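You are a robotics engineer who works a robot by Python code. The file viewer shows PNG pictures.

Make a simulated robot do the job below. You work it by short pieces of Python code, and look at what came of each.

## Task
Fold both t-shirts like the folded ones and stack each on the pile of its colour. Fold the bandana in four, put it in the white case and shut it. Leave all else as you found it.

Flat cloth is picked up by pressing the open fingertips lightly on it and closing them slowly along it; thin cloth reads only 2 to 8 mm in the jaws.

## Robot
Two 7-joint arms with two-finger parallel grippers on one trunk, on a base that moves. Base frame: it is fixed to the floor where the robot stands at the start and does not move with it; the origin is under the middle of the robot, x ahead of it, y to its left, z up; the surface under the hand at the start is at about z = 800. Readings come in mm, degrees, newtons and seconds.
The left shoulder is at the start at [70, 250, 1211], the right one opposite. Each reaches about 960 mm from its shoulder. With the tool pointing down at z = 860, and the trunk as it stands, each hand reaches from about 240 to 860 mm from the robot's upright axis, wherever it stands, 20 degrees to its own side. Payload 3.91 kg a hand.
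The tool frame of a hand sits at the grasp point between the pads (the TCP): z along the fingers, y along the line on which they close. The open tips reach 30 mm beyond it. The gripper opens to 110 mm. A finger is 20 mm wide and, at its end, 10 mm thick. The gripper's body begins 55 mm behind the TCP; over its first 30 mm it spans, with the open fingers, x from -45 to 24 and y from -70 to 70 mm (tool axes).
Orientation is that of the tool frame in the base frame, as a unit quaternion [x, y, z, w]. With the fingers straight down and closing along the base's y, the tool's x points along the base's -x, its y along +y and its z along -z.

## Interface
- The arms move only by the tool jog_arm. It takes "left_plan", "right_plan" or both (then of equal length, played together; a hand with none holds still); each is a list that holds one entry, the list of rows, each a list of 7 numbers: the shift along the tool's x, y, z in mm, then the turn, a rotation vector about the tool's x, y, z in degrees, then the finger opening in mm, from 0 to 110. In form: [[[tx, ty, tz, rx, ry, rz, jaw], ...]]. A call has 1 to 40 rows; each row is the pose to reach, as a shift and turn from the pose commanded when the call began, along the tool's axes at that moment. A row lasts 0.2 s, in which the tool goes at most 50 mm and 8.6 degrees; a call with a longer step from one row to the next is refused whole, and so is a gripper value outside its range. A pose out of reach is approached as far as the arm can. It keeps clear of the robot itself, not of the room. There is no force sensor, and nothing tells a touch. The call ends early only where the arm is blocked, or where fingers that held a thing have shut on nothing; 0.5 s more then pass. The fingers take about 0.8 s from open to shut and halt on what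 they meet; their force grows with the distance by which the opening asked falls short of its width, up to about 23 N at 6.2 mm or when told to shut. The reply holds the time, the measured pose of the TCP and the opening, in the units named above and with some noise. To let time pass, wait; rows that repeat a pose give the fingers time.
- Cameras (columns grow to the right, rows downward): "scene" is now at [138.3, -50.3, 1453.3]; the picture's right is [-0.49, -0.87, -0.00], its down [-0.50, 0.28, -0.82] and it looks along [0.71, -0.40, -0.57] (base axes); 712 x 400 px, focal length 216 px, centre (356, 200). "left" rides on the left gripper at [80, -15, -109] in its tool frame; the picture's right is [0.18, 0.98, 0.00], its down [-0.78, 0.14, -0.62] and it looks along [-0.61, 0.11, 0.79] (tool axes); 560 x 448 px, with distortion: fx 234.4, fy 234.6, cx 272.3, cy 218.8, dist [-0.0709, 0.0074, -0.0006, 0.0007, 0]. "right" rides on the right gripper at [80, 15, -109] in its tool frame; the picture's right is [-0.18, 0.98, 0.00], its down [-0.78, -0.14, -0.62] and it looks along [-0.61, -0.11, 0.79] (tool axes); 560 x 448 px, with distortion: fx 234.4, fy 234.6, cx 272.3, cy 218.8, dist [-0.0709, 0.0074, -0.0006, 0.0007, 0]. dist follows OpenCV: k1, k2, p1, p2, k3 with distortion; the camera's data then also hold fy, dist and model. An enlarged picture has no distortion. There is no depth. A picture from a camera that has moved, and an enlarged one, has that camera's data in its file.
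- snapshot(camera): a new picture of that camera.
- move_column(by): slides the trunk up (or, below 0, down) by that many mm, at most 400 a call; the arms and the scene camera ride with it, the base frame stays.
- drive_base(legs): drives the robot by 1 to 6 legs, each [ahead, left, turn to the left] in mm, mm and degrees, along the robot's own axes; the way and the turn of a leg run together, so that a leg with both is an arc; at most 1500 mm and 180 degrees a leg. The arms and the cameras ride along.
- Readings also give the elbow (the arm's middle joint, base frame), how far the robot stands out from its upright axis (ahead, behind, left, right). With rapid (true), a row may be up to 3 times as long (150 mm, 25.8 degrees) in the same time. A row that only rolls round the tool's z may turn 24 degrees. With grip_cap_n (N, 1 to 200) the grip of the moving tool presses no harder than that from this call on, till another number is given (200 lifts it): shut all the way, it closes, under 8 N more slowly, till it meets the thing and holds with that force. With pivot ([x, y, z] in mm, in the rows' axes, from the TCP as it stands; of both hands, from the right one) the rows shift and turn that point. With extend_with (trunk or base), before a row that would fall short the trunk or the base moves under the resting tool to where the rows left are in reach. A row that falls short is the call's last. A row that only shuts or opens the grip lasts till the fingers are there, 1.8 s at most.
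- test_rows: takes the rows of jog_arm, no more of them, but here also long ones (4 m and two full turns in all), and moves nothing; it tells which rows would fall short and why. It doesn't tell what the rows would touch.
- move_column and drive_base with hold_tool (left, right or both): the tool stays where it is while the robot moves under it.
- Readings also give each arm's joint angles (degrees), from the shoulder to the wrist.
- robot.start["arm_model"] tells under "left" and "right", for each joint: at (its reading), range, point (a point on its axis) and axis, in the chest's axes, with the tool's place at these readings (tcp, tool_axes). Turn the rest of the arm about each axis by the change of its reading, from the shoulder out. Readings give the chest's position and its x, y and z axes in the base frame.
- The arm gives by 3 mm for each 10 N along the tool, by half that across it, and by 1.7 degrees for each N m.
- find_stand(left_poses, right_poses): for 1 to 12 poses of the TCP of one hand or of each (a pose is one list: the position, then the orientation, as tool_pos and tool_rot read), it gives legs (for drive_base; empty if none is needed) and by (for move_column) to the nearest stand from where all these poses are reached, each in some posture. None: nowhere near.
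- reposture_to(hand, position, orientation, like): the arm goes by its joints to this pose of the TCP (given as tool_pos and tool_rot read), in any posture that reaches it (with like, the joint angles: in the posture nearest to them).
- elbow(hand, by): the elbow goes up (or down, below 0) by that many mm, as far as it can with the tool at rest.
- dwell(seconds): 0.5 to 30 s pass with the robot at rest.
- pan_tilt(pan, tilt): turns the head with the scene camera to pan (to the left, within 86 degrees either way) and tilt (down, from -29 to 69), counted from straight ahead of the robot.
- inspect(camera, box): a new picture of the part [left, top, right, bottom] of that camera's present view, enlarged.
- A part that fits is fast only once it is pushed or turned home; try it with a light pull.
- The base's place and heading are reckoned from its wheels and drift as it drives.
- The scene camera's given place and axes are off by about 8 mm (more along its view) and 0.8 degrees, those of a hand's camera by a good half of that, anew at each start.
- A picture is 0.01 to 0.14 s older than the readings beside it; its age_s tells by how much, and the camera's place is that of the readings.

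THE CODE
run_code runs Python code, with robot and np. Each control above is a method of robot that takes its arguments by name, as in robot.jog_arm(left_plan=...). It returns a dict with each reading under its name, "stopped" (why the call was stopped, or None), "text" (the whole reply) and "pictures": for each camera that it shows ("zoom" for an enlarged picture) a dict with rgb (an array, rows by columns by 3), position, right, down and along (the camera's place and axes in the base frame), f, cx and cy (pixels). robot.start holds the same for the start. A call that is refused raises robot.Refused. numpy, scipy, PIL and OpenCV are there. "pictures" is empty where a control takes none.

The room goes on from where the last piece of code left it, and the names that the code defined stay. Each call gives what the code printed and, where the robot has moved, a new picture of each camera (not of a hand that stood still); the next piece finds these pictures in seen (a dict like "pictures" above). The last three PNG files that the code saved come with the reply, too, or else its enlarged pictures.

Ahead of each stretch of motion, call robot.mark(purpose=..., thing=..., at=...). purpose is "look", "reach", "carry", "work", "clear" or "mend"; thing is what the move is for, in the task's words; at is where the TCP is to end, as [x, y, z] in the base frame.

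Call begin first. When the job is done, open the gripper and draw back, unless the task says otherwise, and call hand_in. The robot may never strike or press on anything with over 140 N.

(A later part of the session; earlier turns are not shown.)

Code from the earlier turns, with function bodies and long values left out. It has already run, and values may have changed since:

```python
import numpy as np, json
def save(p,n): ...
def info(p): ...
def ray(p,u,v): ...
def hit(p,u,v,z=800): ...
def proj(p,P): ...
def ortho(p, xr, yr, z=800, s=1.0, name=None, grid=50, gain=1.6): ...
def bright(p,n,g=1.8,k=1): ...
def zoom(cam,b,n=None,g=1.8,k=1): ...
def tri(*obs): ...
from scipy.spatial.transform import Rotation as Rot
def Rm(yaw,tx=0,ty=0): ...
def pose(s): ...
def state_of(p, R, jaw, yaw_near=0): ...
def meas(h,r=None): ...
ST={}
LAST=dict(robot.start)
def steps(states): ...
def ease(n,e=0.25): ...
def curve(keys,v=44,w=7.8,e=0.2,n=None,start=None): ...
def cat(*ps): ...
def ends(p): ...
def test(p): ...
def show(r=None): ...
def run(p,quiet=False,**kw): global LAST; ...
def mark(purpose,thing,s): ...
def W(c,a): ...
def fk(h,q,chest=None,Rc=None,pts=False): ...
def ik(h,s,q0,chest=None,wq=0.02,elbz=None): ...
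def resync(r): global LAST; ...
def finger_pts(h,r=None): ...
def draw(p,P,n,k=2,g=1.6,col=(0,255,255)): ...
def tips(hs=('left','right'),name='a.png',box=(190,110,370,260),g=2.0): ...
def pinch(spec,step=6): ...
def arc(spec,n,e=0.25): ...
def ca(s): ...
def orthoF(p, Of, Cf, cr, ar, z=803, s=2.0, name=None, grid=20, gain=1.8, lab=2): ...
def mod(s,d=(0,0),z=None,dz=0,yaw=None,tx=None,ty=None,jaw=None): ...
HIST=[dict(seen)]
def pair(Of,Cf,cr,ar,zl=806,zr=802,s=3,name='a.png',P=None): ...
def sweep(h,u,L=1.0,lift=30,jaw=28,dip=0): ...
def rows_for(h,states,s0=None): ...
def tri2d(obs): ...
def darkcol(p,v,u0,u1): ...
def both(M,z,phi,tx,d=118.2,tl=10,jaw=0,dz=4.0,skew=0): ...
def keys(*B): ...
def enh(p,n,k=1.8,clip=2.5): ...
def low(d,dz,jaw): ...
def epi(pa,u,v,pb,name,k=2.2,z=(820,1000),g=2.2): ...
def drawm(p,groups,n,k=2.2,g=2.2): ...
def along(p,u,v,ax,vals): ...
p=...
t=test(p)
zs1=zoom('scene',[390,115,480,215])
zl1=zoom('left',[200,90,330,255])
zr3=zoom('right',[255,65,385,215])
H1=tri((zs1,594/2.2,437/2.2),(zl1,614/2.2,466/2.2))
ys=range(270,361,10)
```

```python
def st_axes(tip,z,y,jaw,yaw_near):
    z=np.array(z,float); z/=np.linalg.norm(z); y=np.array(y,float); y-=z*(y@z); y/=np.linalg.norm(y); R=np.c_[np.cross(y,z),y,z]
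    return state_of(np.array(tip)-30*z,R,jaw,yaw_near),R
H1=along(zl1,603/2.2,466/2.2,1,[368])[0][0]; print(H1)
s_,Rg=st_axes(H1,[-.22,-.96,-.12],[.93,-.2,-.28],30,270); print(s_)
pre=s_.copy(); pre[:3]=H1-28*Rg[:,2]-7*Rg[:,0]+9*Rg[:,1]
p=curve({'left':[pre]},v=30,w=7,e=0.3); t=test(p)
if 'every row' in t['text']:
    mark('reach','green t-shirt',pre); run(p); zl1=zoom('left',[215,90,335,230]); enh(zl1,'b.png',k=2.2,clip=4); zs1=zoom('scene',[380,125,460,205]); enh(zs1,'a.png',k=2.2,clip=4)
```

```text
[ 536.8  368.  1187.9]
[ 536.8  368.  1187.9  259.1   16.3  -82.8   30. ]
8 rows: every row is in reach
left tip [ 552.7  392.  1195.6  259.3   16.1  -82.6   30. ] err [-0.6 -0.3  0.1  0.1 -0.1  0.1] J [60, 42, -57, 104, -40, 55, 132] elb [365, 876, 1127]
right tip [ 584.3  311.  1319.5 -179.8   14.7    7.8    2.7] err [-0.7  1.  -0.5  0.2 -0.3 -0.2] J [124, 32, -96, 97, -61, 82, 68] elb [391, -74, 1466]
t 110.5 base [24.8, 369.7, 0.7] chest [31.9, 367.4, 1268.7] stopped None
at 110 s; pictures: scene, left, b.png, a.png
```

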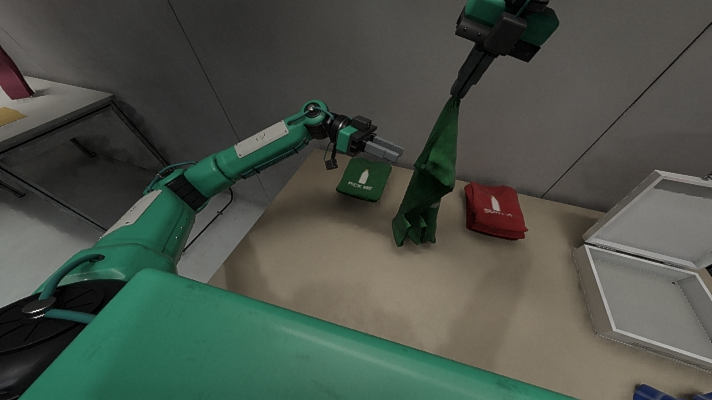

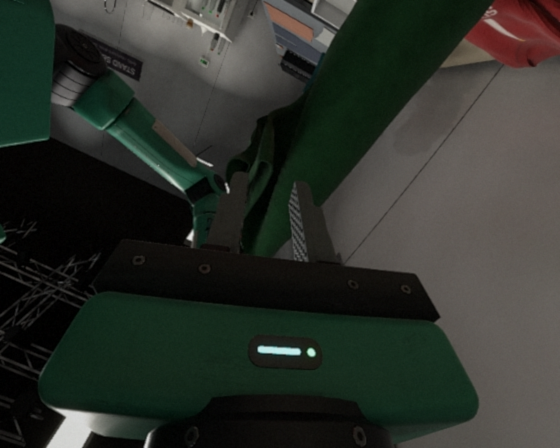

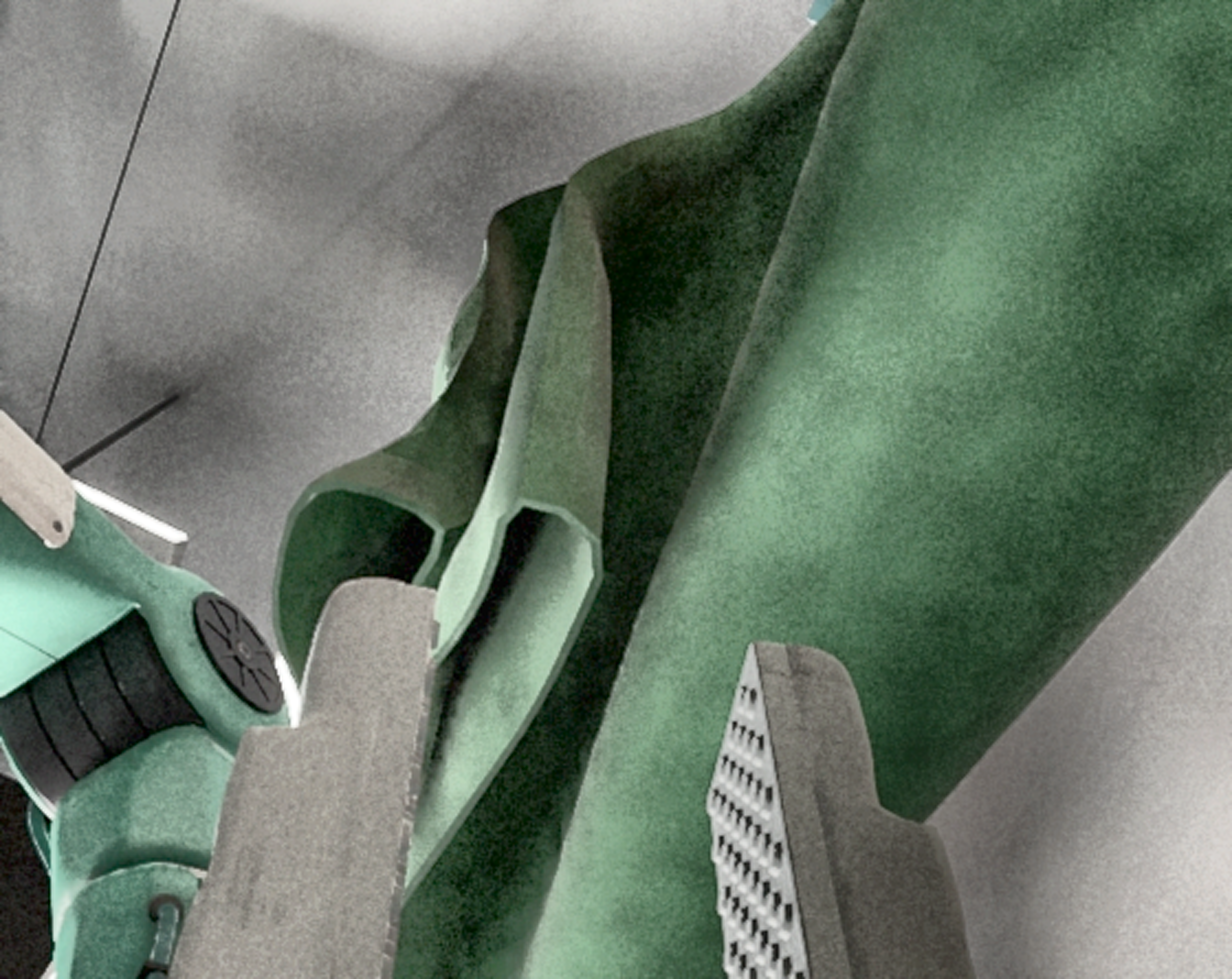

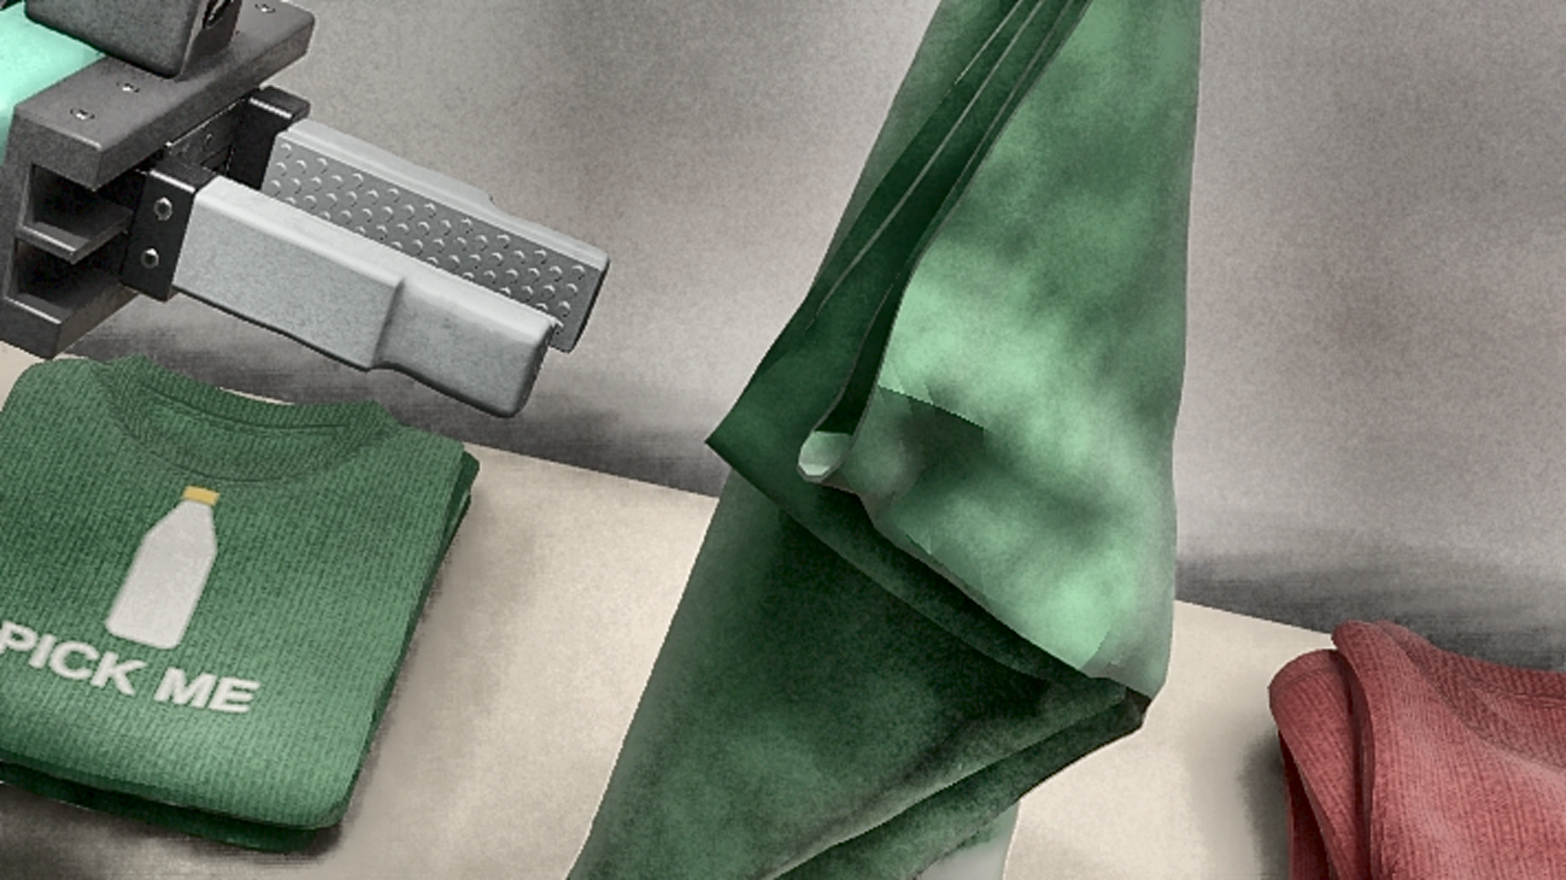

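```python
def in_tool(h,P):
    p=np.array(LAST[h+'_tool_pos']);R=Rot.from_quat(LAST[h+'_tool_rot']).as_matrix(); return (np.array(P)-p)@R
def at_tz(h,pic,u,v,tz):
    p=np.array(LAST[h+'_tool_pos']);R=Rot.from_quat(LAST[h+'_tool_rot']).as_matrix()
    o=(pic['position']-p)@R; d=ray(pic,u,v)@R; return o+d*(tz-o[2])/d[2]
X=tri((zs1,708/2.2,441/2.2),(zl1,527/2.2,503/2.2)); print(X,in_tool('left',X[0]))
X=tri((zs1,805/2.2,473/2.2),(zl1,400/2.2,500/2.2)); print(X,in_tool('left',X[0]))
for n,uv,tz in(('apex',(527,503),58),('outer',(598,555),58),('inner',(490,580),60),('inner up',(440,655),62),('H2 in',(440,530),78),('H2 out',(285,540),78),('near finger',(435,590),30),('far finger',(752,645),30)):
    print(n,at_tz('left',zl1,uv[0]/2.2,uv[1]/2.2,tz))
```

```text
(array([ 534.1,  367.8, 1186.6]), [3.6, 3.6]) [  8.9 -10.7  58.6]
(array([ 518.1,  350.6, 1197.8]), [4.7, 4.7]) [ -0.9 -25.9  77.4]
apex [ 5.5 -9.4 58. ]
outer [ 0.7 -0.5 58. ]
inner [ -5.6 -12.1  60. ]
inner up [-17.5 -16.6  62. ]
H2 in [ -9.  -18.9  78. ]
H2 out [-13.8 -38.   78. ]
near finger [  7.6 -17.6  30. ]
far finger [ 7.3 13.6 30. ]
at 110 s; pictures: none, as the robot has not moved
```

```python
s=ST['left'].copy(); Rg=Rm(*s[3:6]); s[:3]+=49*Rg[:,2]+1.0*Rg[:,1]-1*Rg[:,0]
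p=cat(curve({'left':[s]},v=16,e=0.3),{'left':np.array([mod(s,jaw=j) for j in(18,6,0,0)])})
mark('reach','green t-shirt',s); run(p); zl1=zoom('left',[215,110,335,250]); enh(zl1,'b.png',k=2,clip=4); zs1=zoom('scene',[380,125,460,205]); enh(zs1,'a.png',k=2,clip=4)
```

```text
left tip [ 544.   344.7 1189.6  259.1   16.4  -82.9    2.7] err [ 0.4  0.2 -0.6 -0.   0.1 -0.1] J [62, 38, -60, 105, -43, 50, 134] elb [384, 852, 1123]
right tip [ 584.7  310.8 1319.4 -179.8   14.7    7.8    2.7] err [-0.3  0.8 -0.6  0.2 -0.3 -0.2] J [124, 32, -96, 97, -61, 82, 68] elb [391, -74, 1466]
t 118.6 base [24.8, 369.7, 0.7] chest [32.1, 367.1, 1268.7] stopped None
at 119 s; pictures: scene, left, b.png, a.png
```

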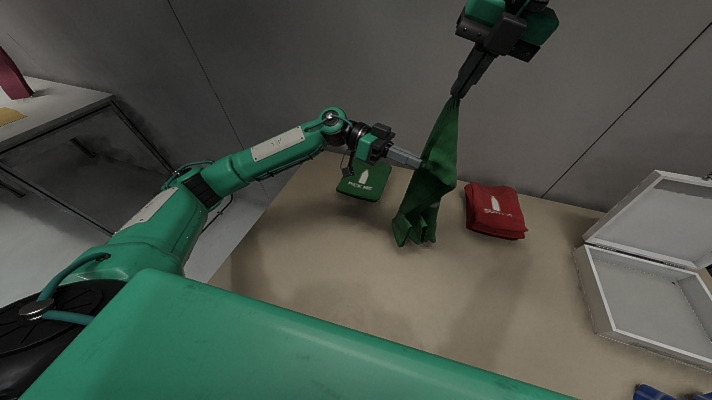

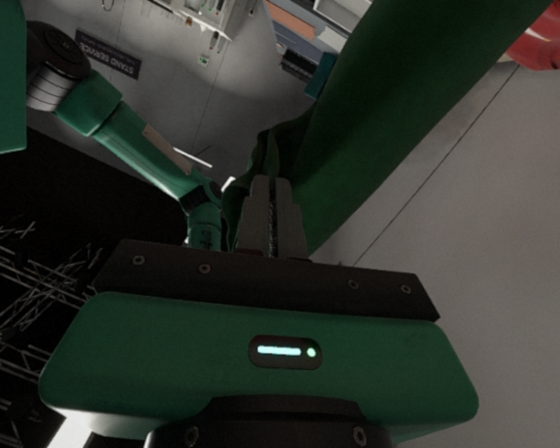

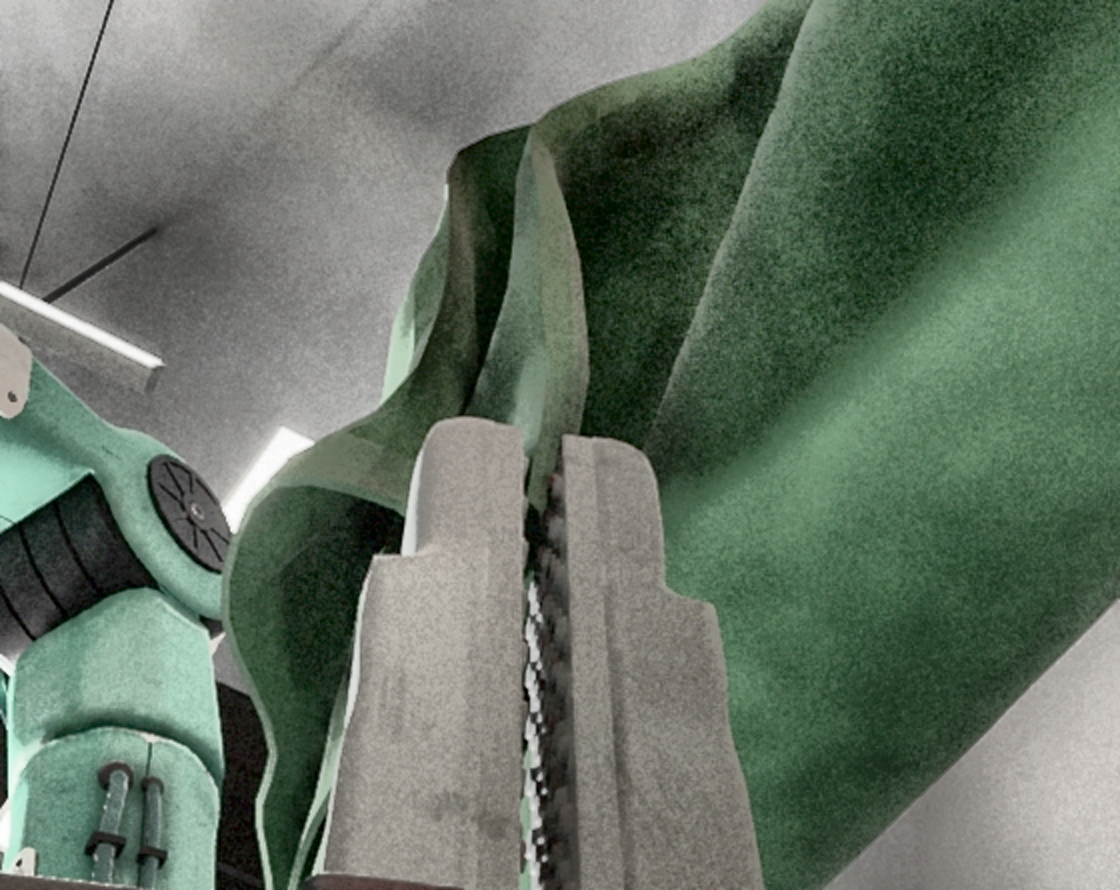

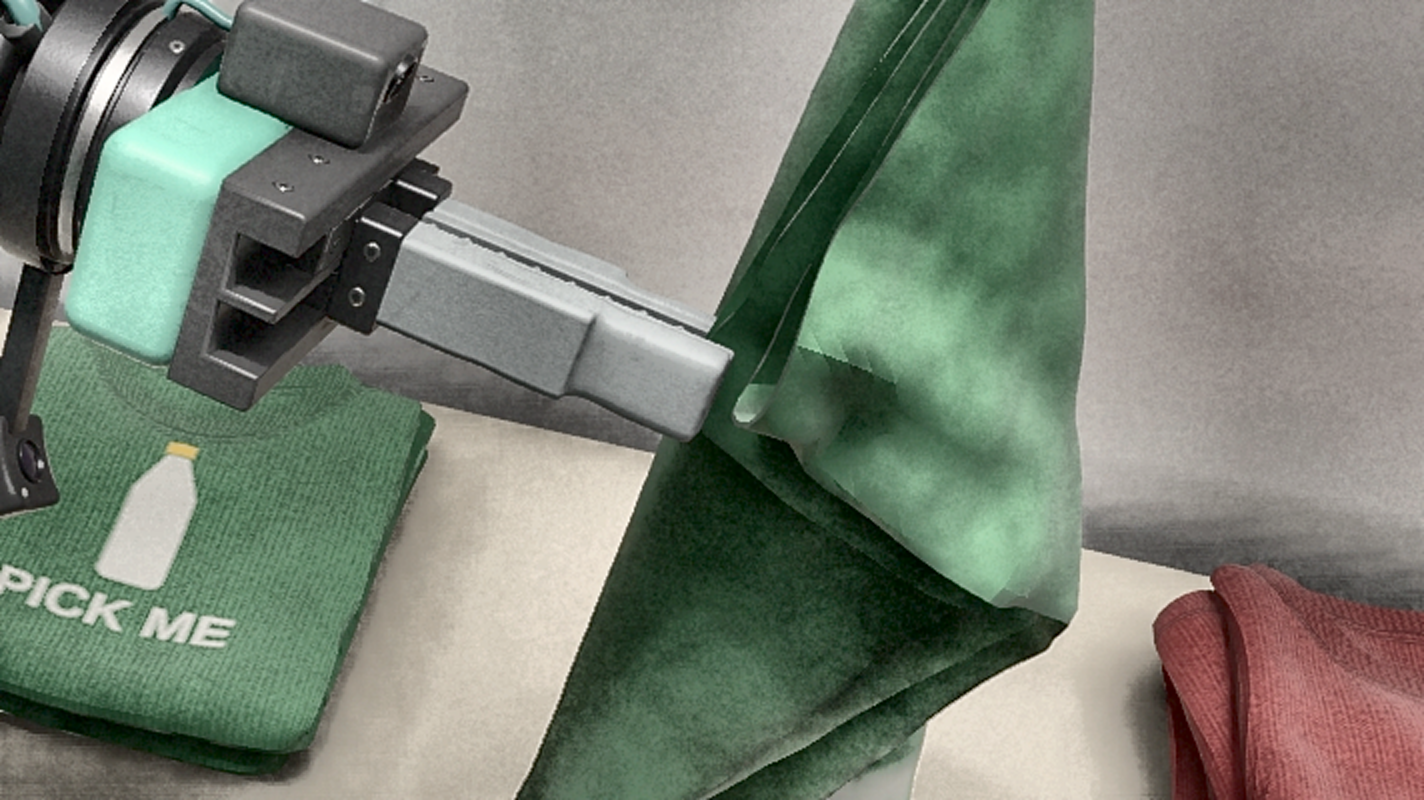

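```python
p1=curve({'left':[[545,400,1260,264,8,-62,0],[545,430,1345,268,0,-45,0]],'right':[[570,285,1305,-205,15,-8,0],[555,280,1290,-225,12,-25,0]]},v=40,w=7)
p2=curve({'left':[[545,432,1350,268,0,-44,0],[545,440,1375,268,0,-38,0],[540,450,1395,268,0,-32,0]],'right':[[555,275,1290,-228,11,-28,30],[545,200,1230,-250,5,-52,44],[530,250,1075,-268,0,-75,44]]},v=40,w=7,start=ends(p1))
t=test(cat(p1,p2))
if 'every row' in t['text']:
    mark('work','green t-shirt',p1['left'][-1]); run(p1,quiet=True); print(LAST['left_opening'])
    if LAST['left_opening']>1.5: mark('reach','green t-shirt',p2['right'][-1]); run(p2)
```

```text
22 rows: every row is in reach
2.7
left tip [ 540.3  451.1 1394.9  268.1    0.2  -32.3    2.7] err [ 0.3  1.1 -0.1  0.1  0.2 -0.3] J [110, 38, -68, 96, -55, 91, 159] elb [399, 849, 1384]
right tip [ 530.2  251.  1074.1 -267.9   -0.2  -74.8   43.7] err [ 0.2  1.  -0.9  0.1 -0.2  0.2] J [83, 63, -103, 113, -15, 39, 83] elb [300, -228, 1239]
t 125.7 base [24.8, 369.7, 0.7] chest [31.7, 366.5, 1266.9] stopped None
at 126 s; pictures: scene, right, left
```

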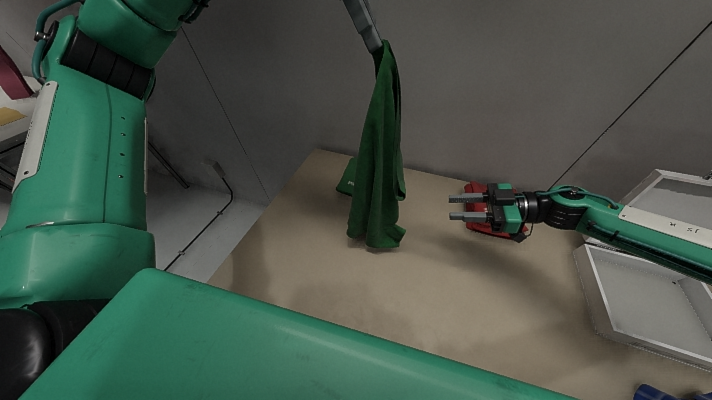

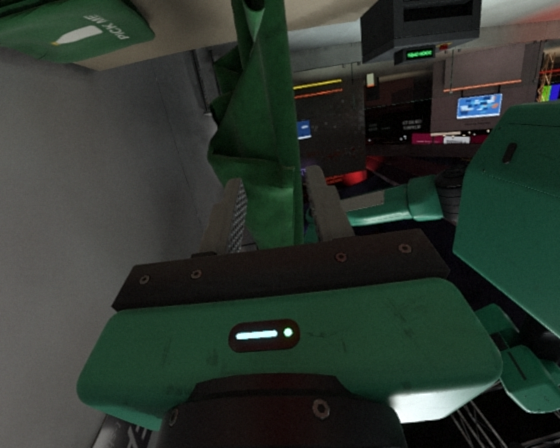

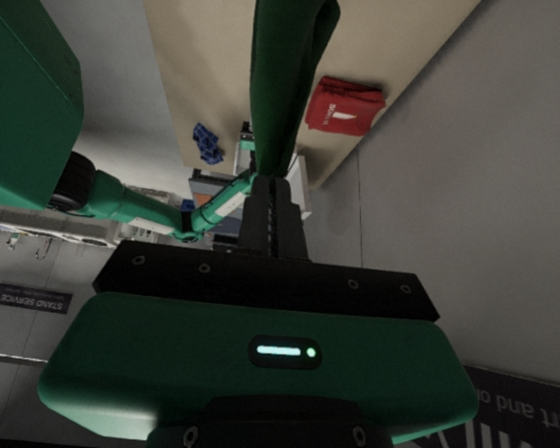

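```python
HIST.append(dict(seen))
zs1=zoom('scene',[345,120,440,255]); enh(zs1,'a.png',k=2.2,clip=4)
zr1=zoom('right',[180,60,330,255]); enh(zr1,'b.png',k=2.2,clip=4)
zs2=zoom('scene',[345,25,440,150]); enh(zs2,'c.png',k=2.2,clip=4)
```

```text
at 128 s; pictures: a.png, b.png, c.png
```

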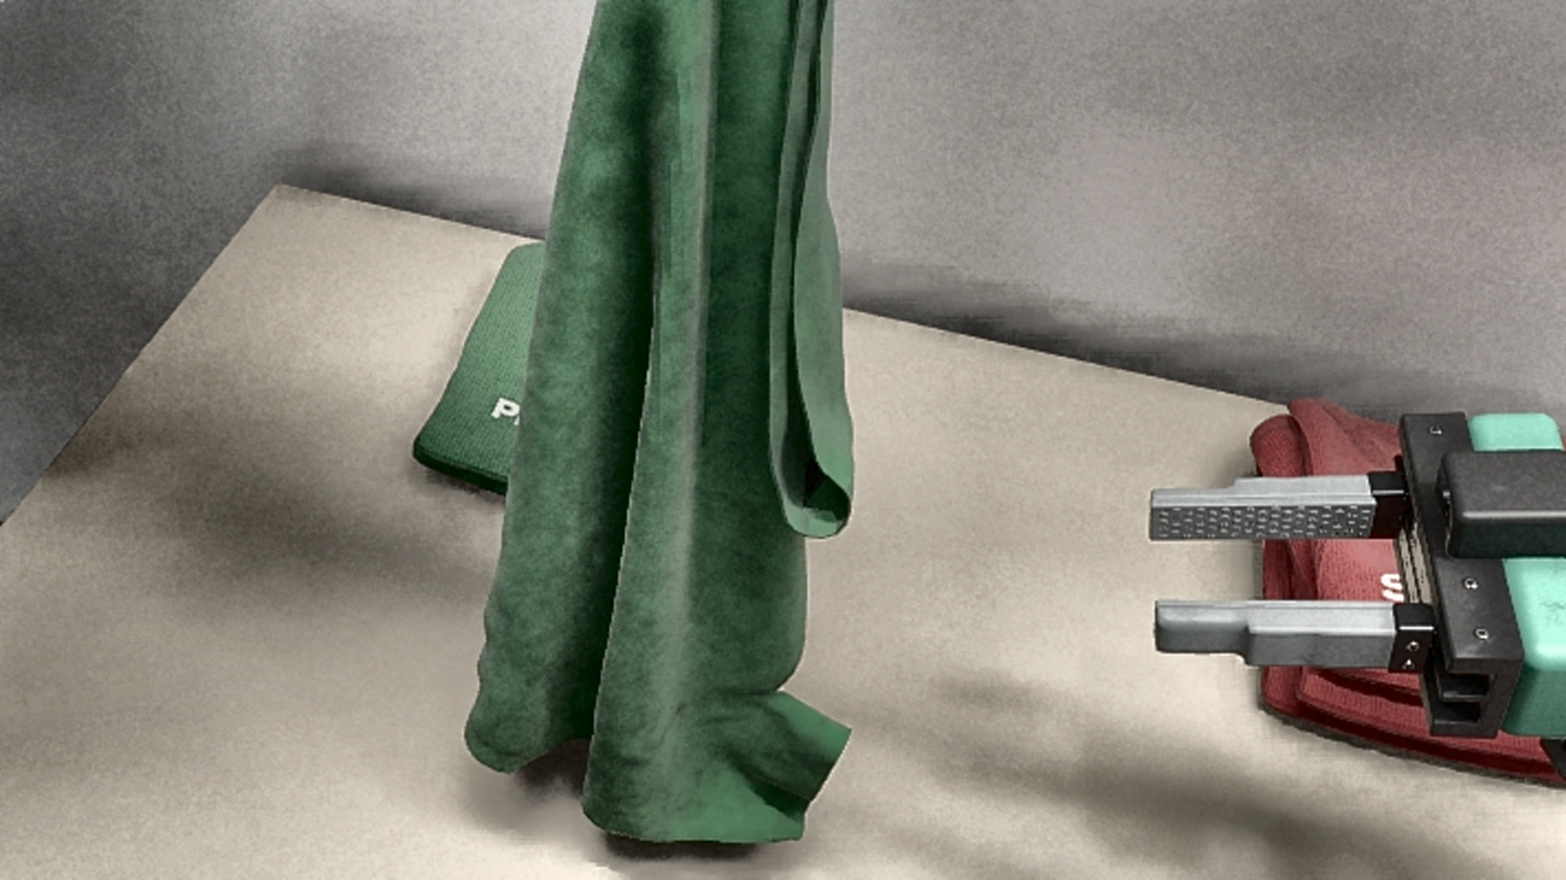

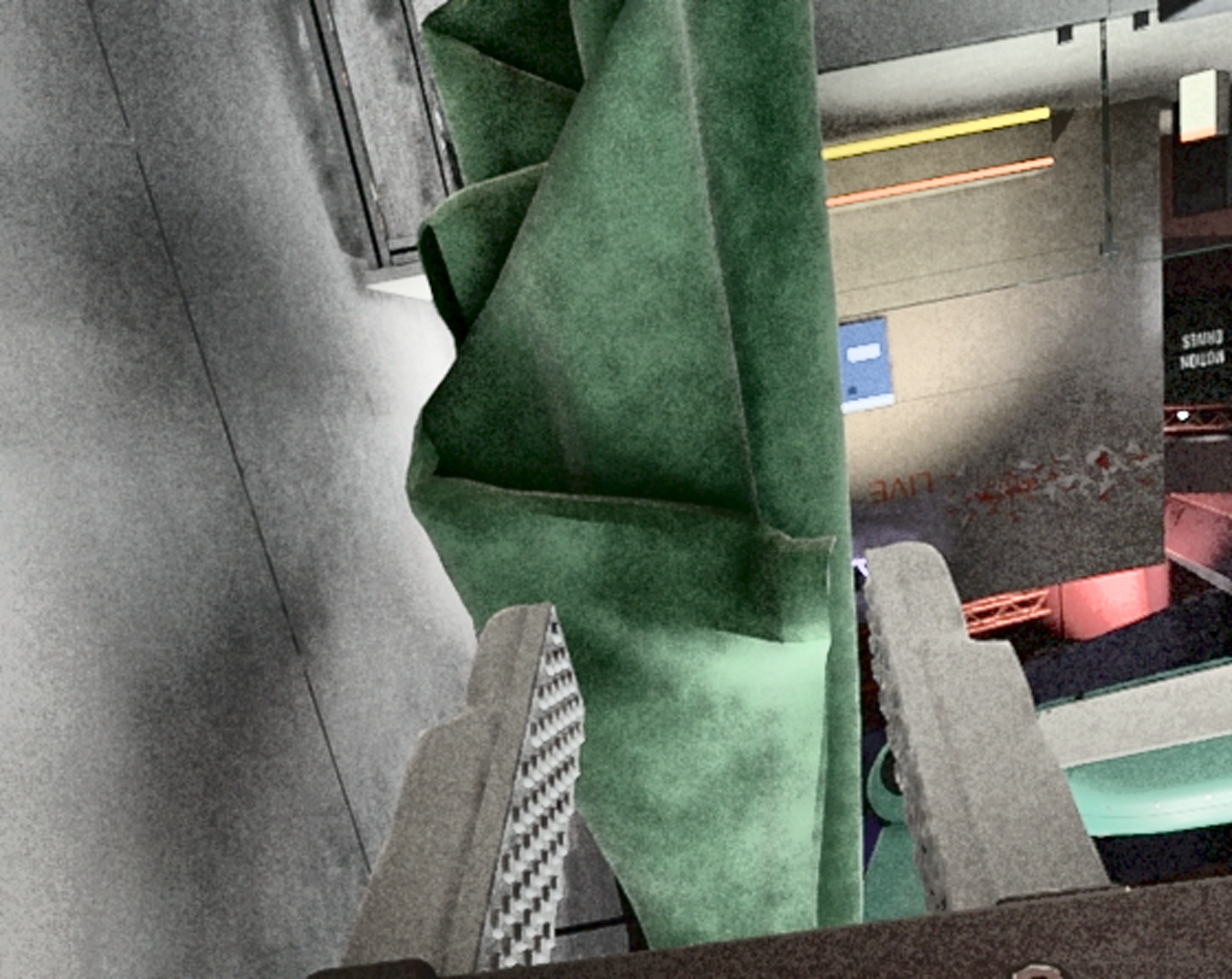

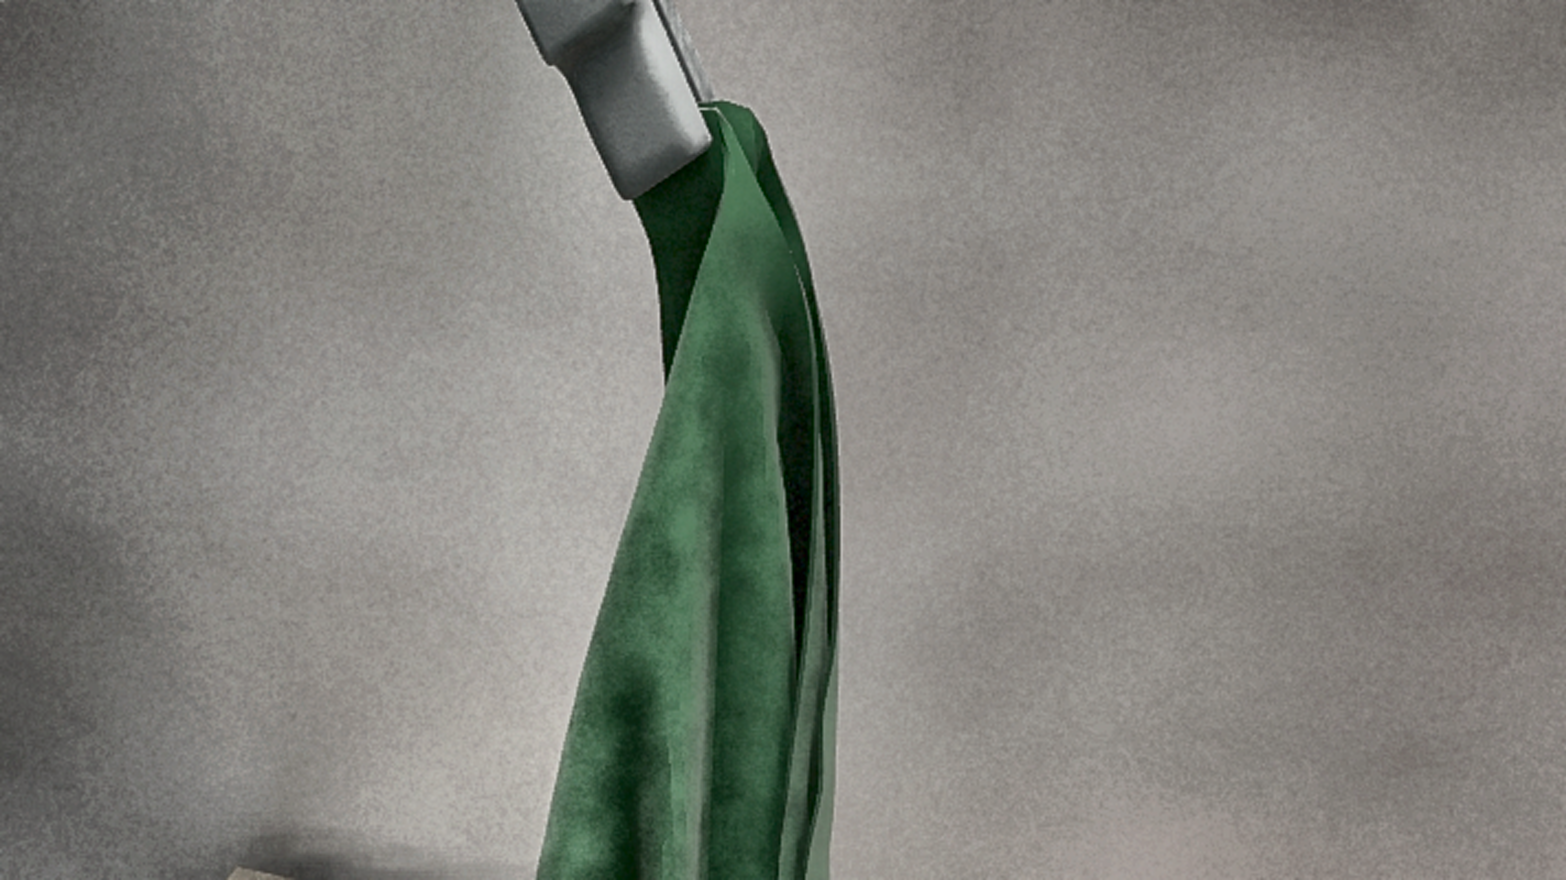

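```python
X=tri((zs1,822/2.2,536/2.2),(zr1,832/2.2,540/2.2)); print('H2',X, np.linalg.norm(X[0]-meas('left')[:3]))
ys=range(370,461,10)
drawm(zs1,[along(zr1,832/2.2,540/2.2,1,ys),along(zr1,430/2.2,478/2.2,1,ys),along(zr1,818/2.2,850/2.2,1,ys)],'a.png')
zl1=zoom('left',[220,0,360,200]); enh(zl1,'b.png',k=2)
```

```text
H2 (array([ 501.7,  379.1, 1085.9]), [1.9, 1.9]) 319.6476903459225
at 128 s; pictures: a.png, b.png
```

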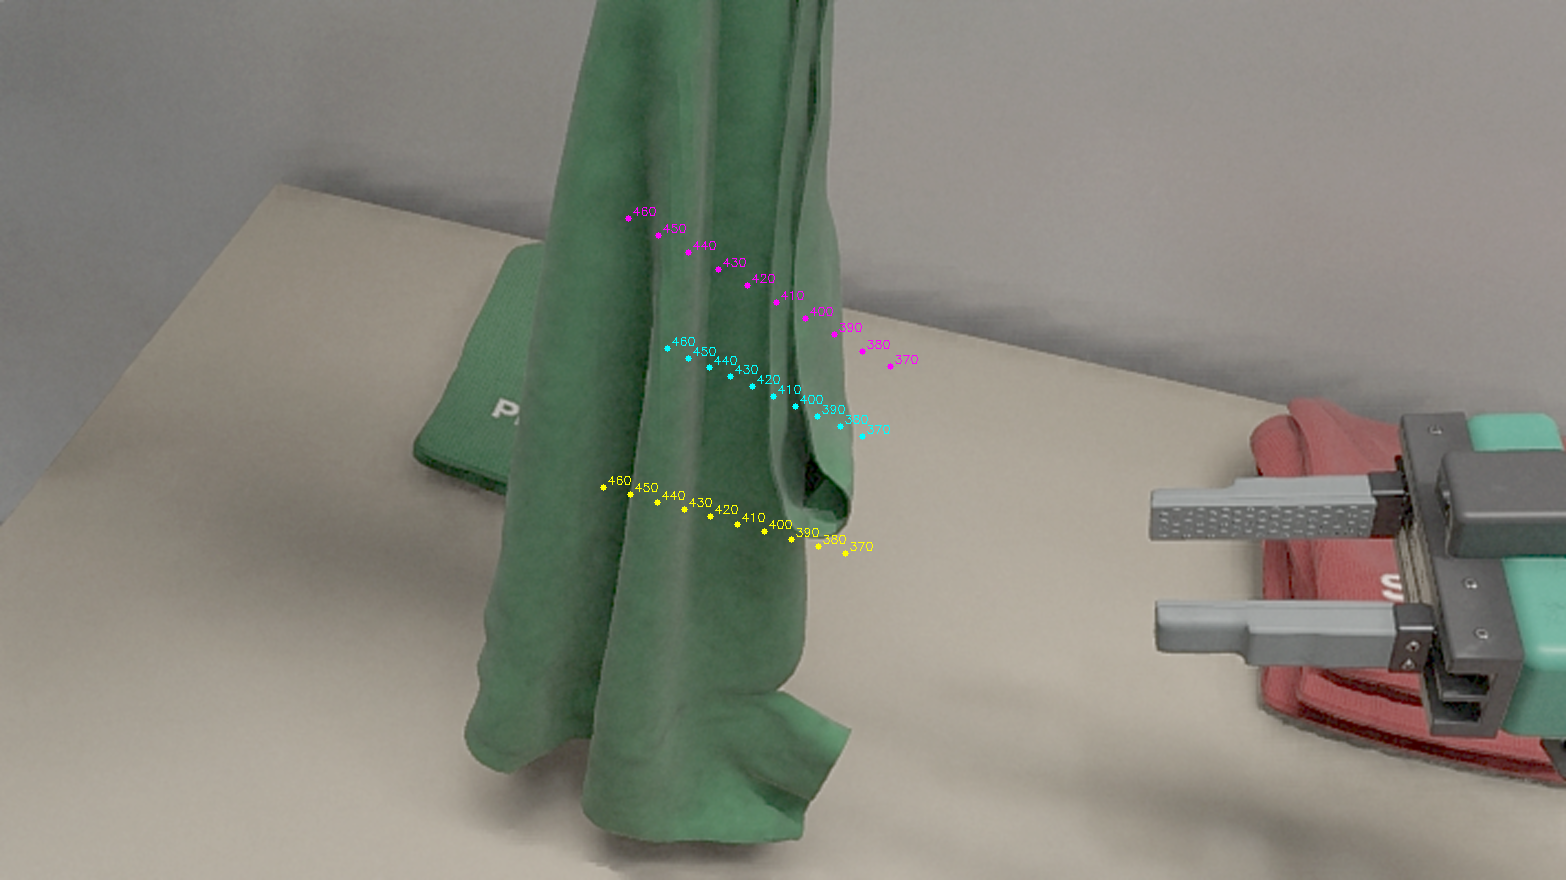

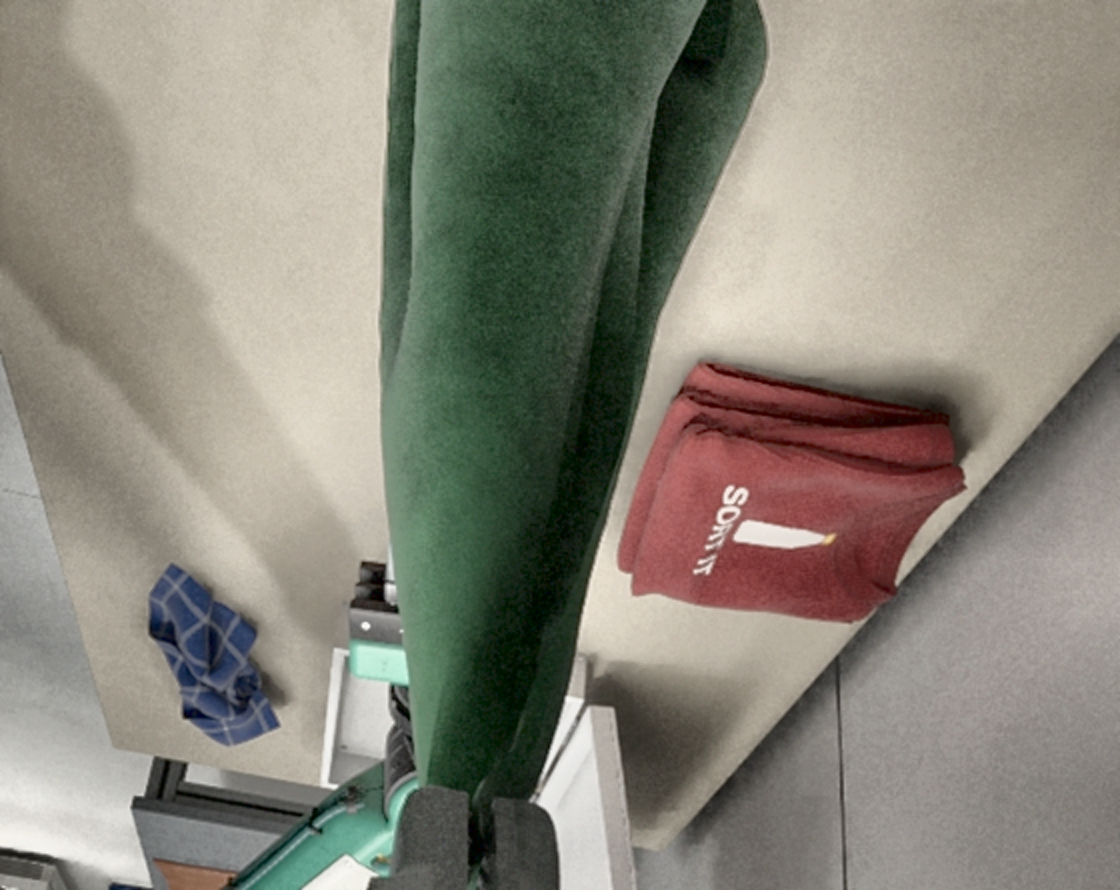

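```python
for az,lyaw in((35,282),(42,285),(35,278),(50,285)):
    d=np.array([np.cos(np.radians(az)),np.sin(np.radians(az)),0])
    H2e=np.r_[np.array([590,490])+Rot.from_euler('z',lyaw-268,degrees=True).as_matrix()[:2,:2]@[-38,-72],1096]
    pre=np.r_[H2e-55*d+[0,0,12],-360+az,0,-82,44]
    p=curve({'left':[[590,490,1405,lyaw,0,-30,0]],'right':[pre]},v=30,w=6.5,e=0.3)
    g=pre.copy(); g[:3]+=80*d
    t=test(cat(p,curve({'left':[p['left'][-1]],'right':[g]},start=ends(p))))
    if 'every row' in t['text']:
        print(az,lyaw,H2e); mark('reach','green t-shirt',pre); run(p); break
```

```text
16 rows: every row is in reach
35 282 [ 570.5  410.9 1096. ]
left tip [ 590.   490.8 1404.6  281.9   -0.2  -30.4    2.7] err [ 0.   0.8 -0.4 -0.1 -0.2 -0.4] J [112, 39, -71, 91, -61, 92, 164] elb [388, 858, 1396]
right tip [ 524.9  381.9 1107.  -325.2    0.3  -81.9   43.7] err [-0.6  2.5 -1.  -0.2  0.3  0.1] J [65, 38, -93, 139, -17, -68, 83] elb [399, -109, 1130]
t 131.5 base [24.8, 369.7, 0.7] chest [31.5, 367.4, 1268.5] stopped None
at 132 s; pictures: scene, right, left
```

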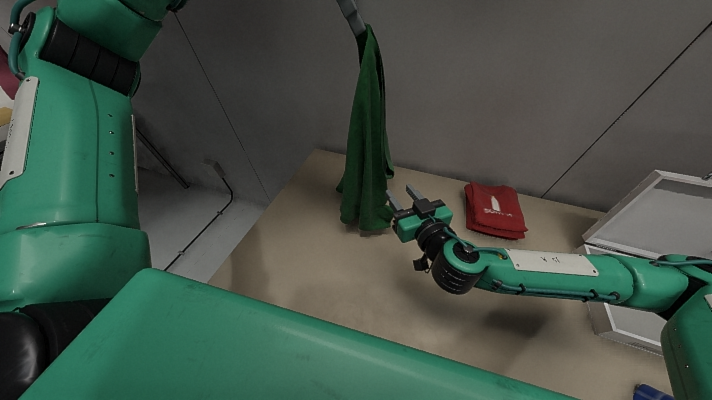

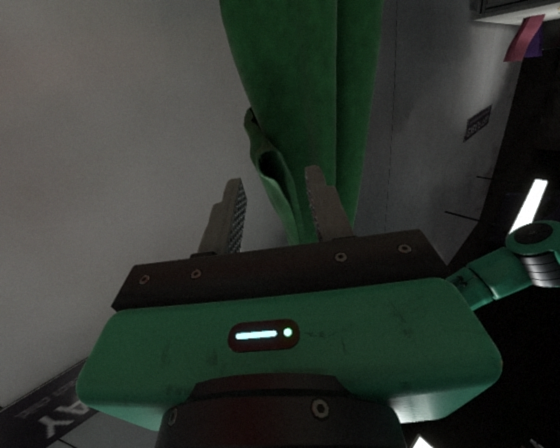

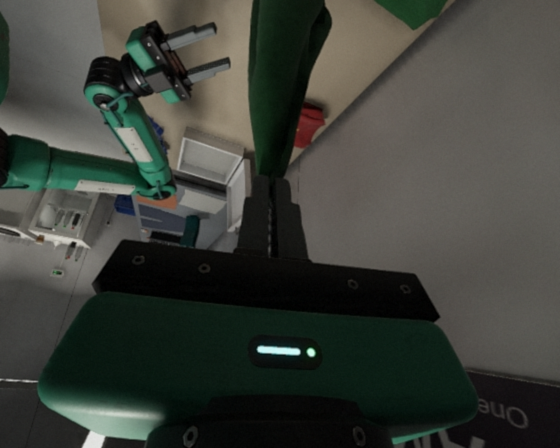

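```python
HIST.append(dict(seen))
zs1=zoom('scene',[360,140,440,215]); enh(zs1,'a.png',k=2,clip=4)
zr1=zoom('right',[215,90,345,230]); enh(zr1,'b.png',k=2,clip=4)
```

```text
at 132 s; pictures: a.png, b.png
```

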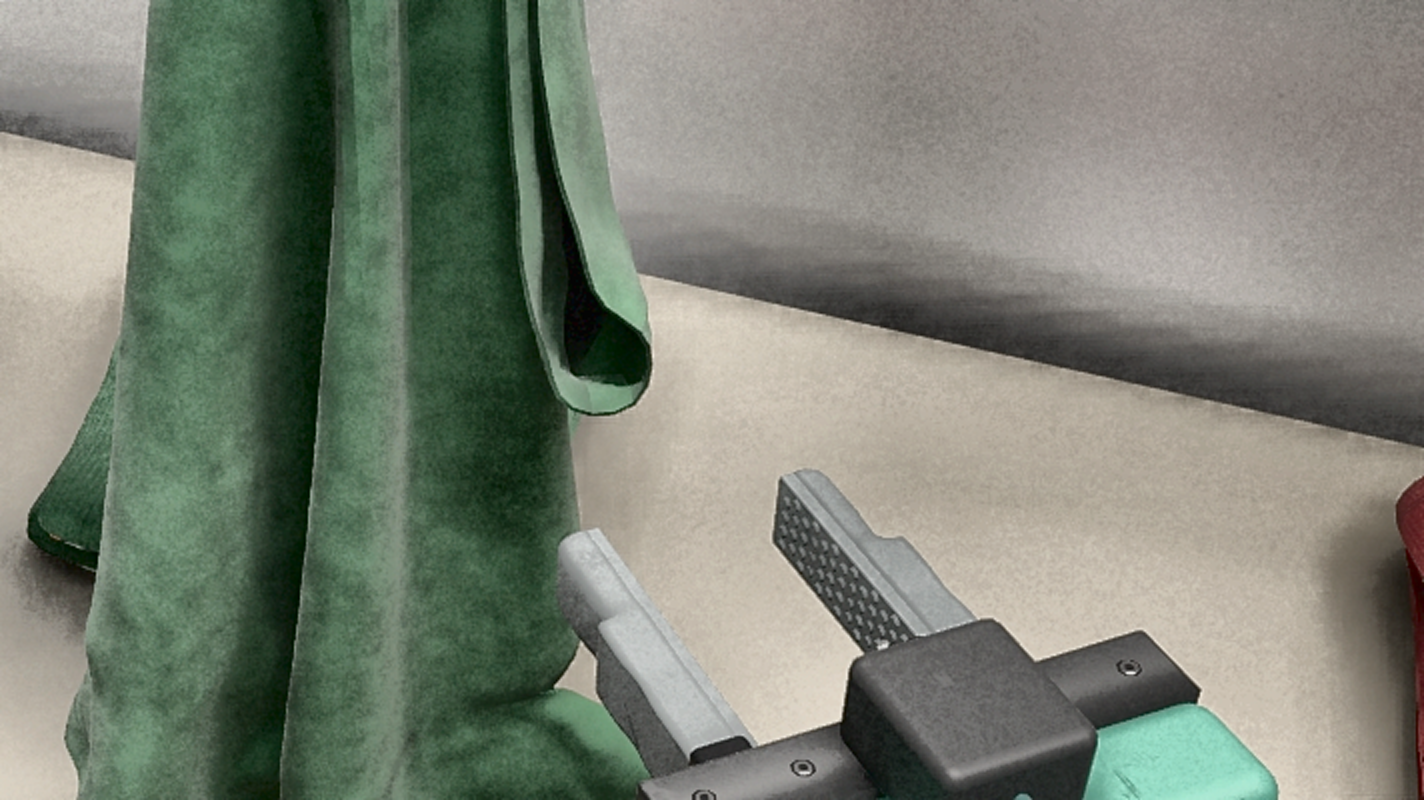

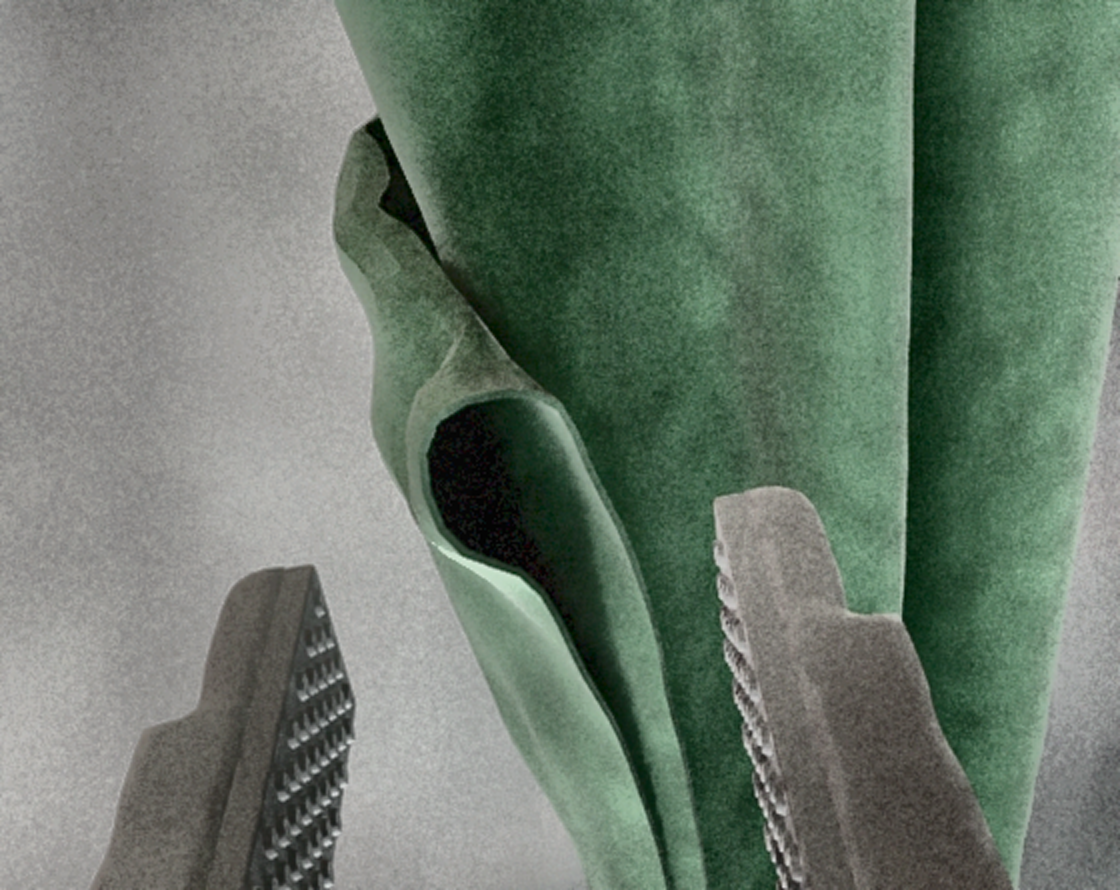

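```python
X=tri((zs1,605/2,413/2),(zr1,478/2,399/2)); T=in_tool('right',X[0]); print(X,T)
T=at_tz('right',zr1,478/2,399/2,T[2]); print(T, at_tz('right',zr1,425/2,470/2,T[2]),at_tz('right',zr1,620/2,520/2,T[2]+3),at_tz('right',zr1,315/2,567/2,30),at_tz('right',zr1,715/2,497/2,30))
s=ST['right'].copy(); Rg=Rm(*s[3:6])
s[:3]+=(T[2]-30+24)*Rg[:,2]+(T[1]+1)*Rg[:,1]+(T[0]-9)*Rg[:,0]
p=cat(curve({'right':[s]},v=20,e=0.3),{'right':np.array([mod(s,jaw=j) for j in(32,20,8,0,0)])})
t=test(p)
if 'every row' in t['text'] and 50<T[2]<110:
    mark('reach','green t-shirt',s); run(p); zr1=zoom('right',[215,100,335,240]); enh(zr1,'b.png',k=2,clip=4); zs1=zoom('scene',[360,140,440,215]); enh(zs1,'a.png',k=2,clip=4)
```

```text
(array([ 572.6,  411.1, 1093.8]), [1.5, 1.5]) [ 5.2 -3.2 87.1]
[ 4.6 -4.6 87.1] [ -4.5 -14.2  87.1] [-18.9  12.5  90.1] [ 11.5 -20.   30. ] [12.  23.1 30. ]
11 rows: every row is in reach
left tip [ 589.8  491.  1404.7  281.9   -0.2  -30.4    2.7] err [-0.2  1.  -0.3 -0.1 -0.2 -0.4] J [112, 39, -71, 91, -61, 92, 164] elb [388, 859, 1397]
right tip [ 593.5  423.9 1099.9 -325.2    0.3  -81.6    4.3] err [-0.4  1.1 -1.2 -0.2  0.3  0.4] J [68, 31, -92, 126, -13, -61, 84] elb [427, -71, 1137]
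t 141.0 base [24.8, 369.7, 0.7] chest [31.9, 367.8, 1269.2] stopped None
at 141 s; pictures: scene, right, b.png, a.png
```

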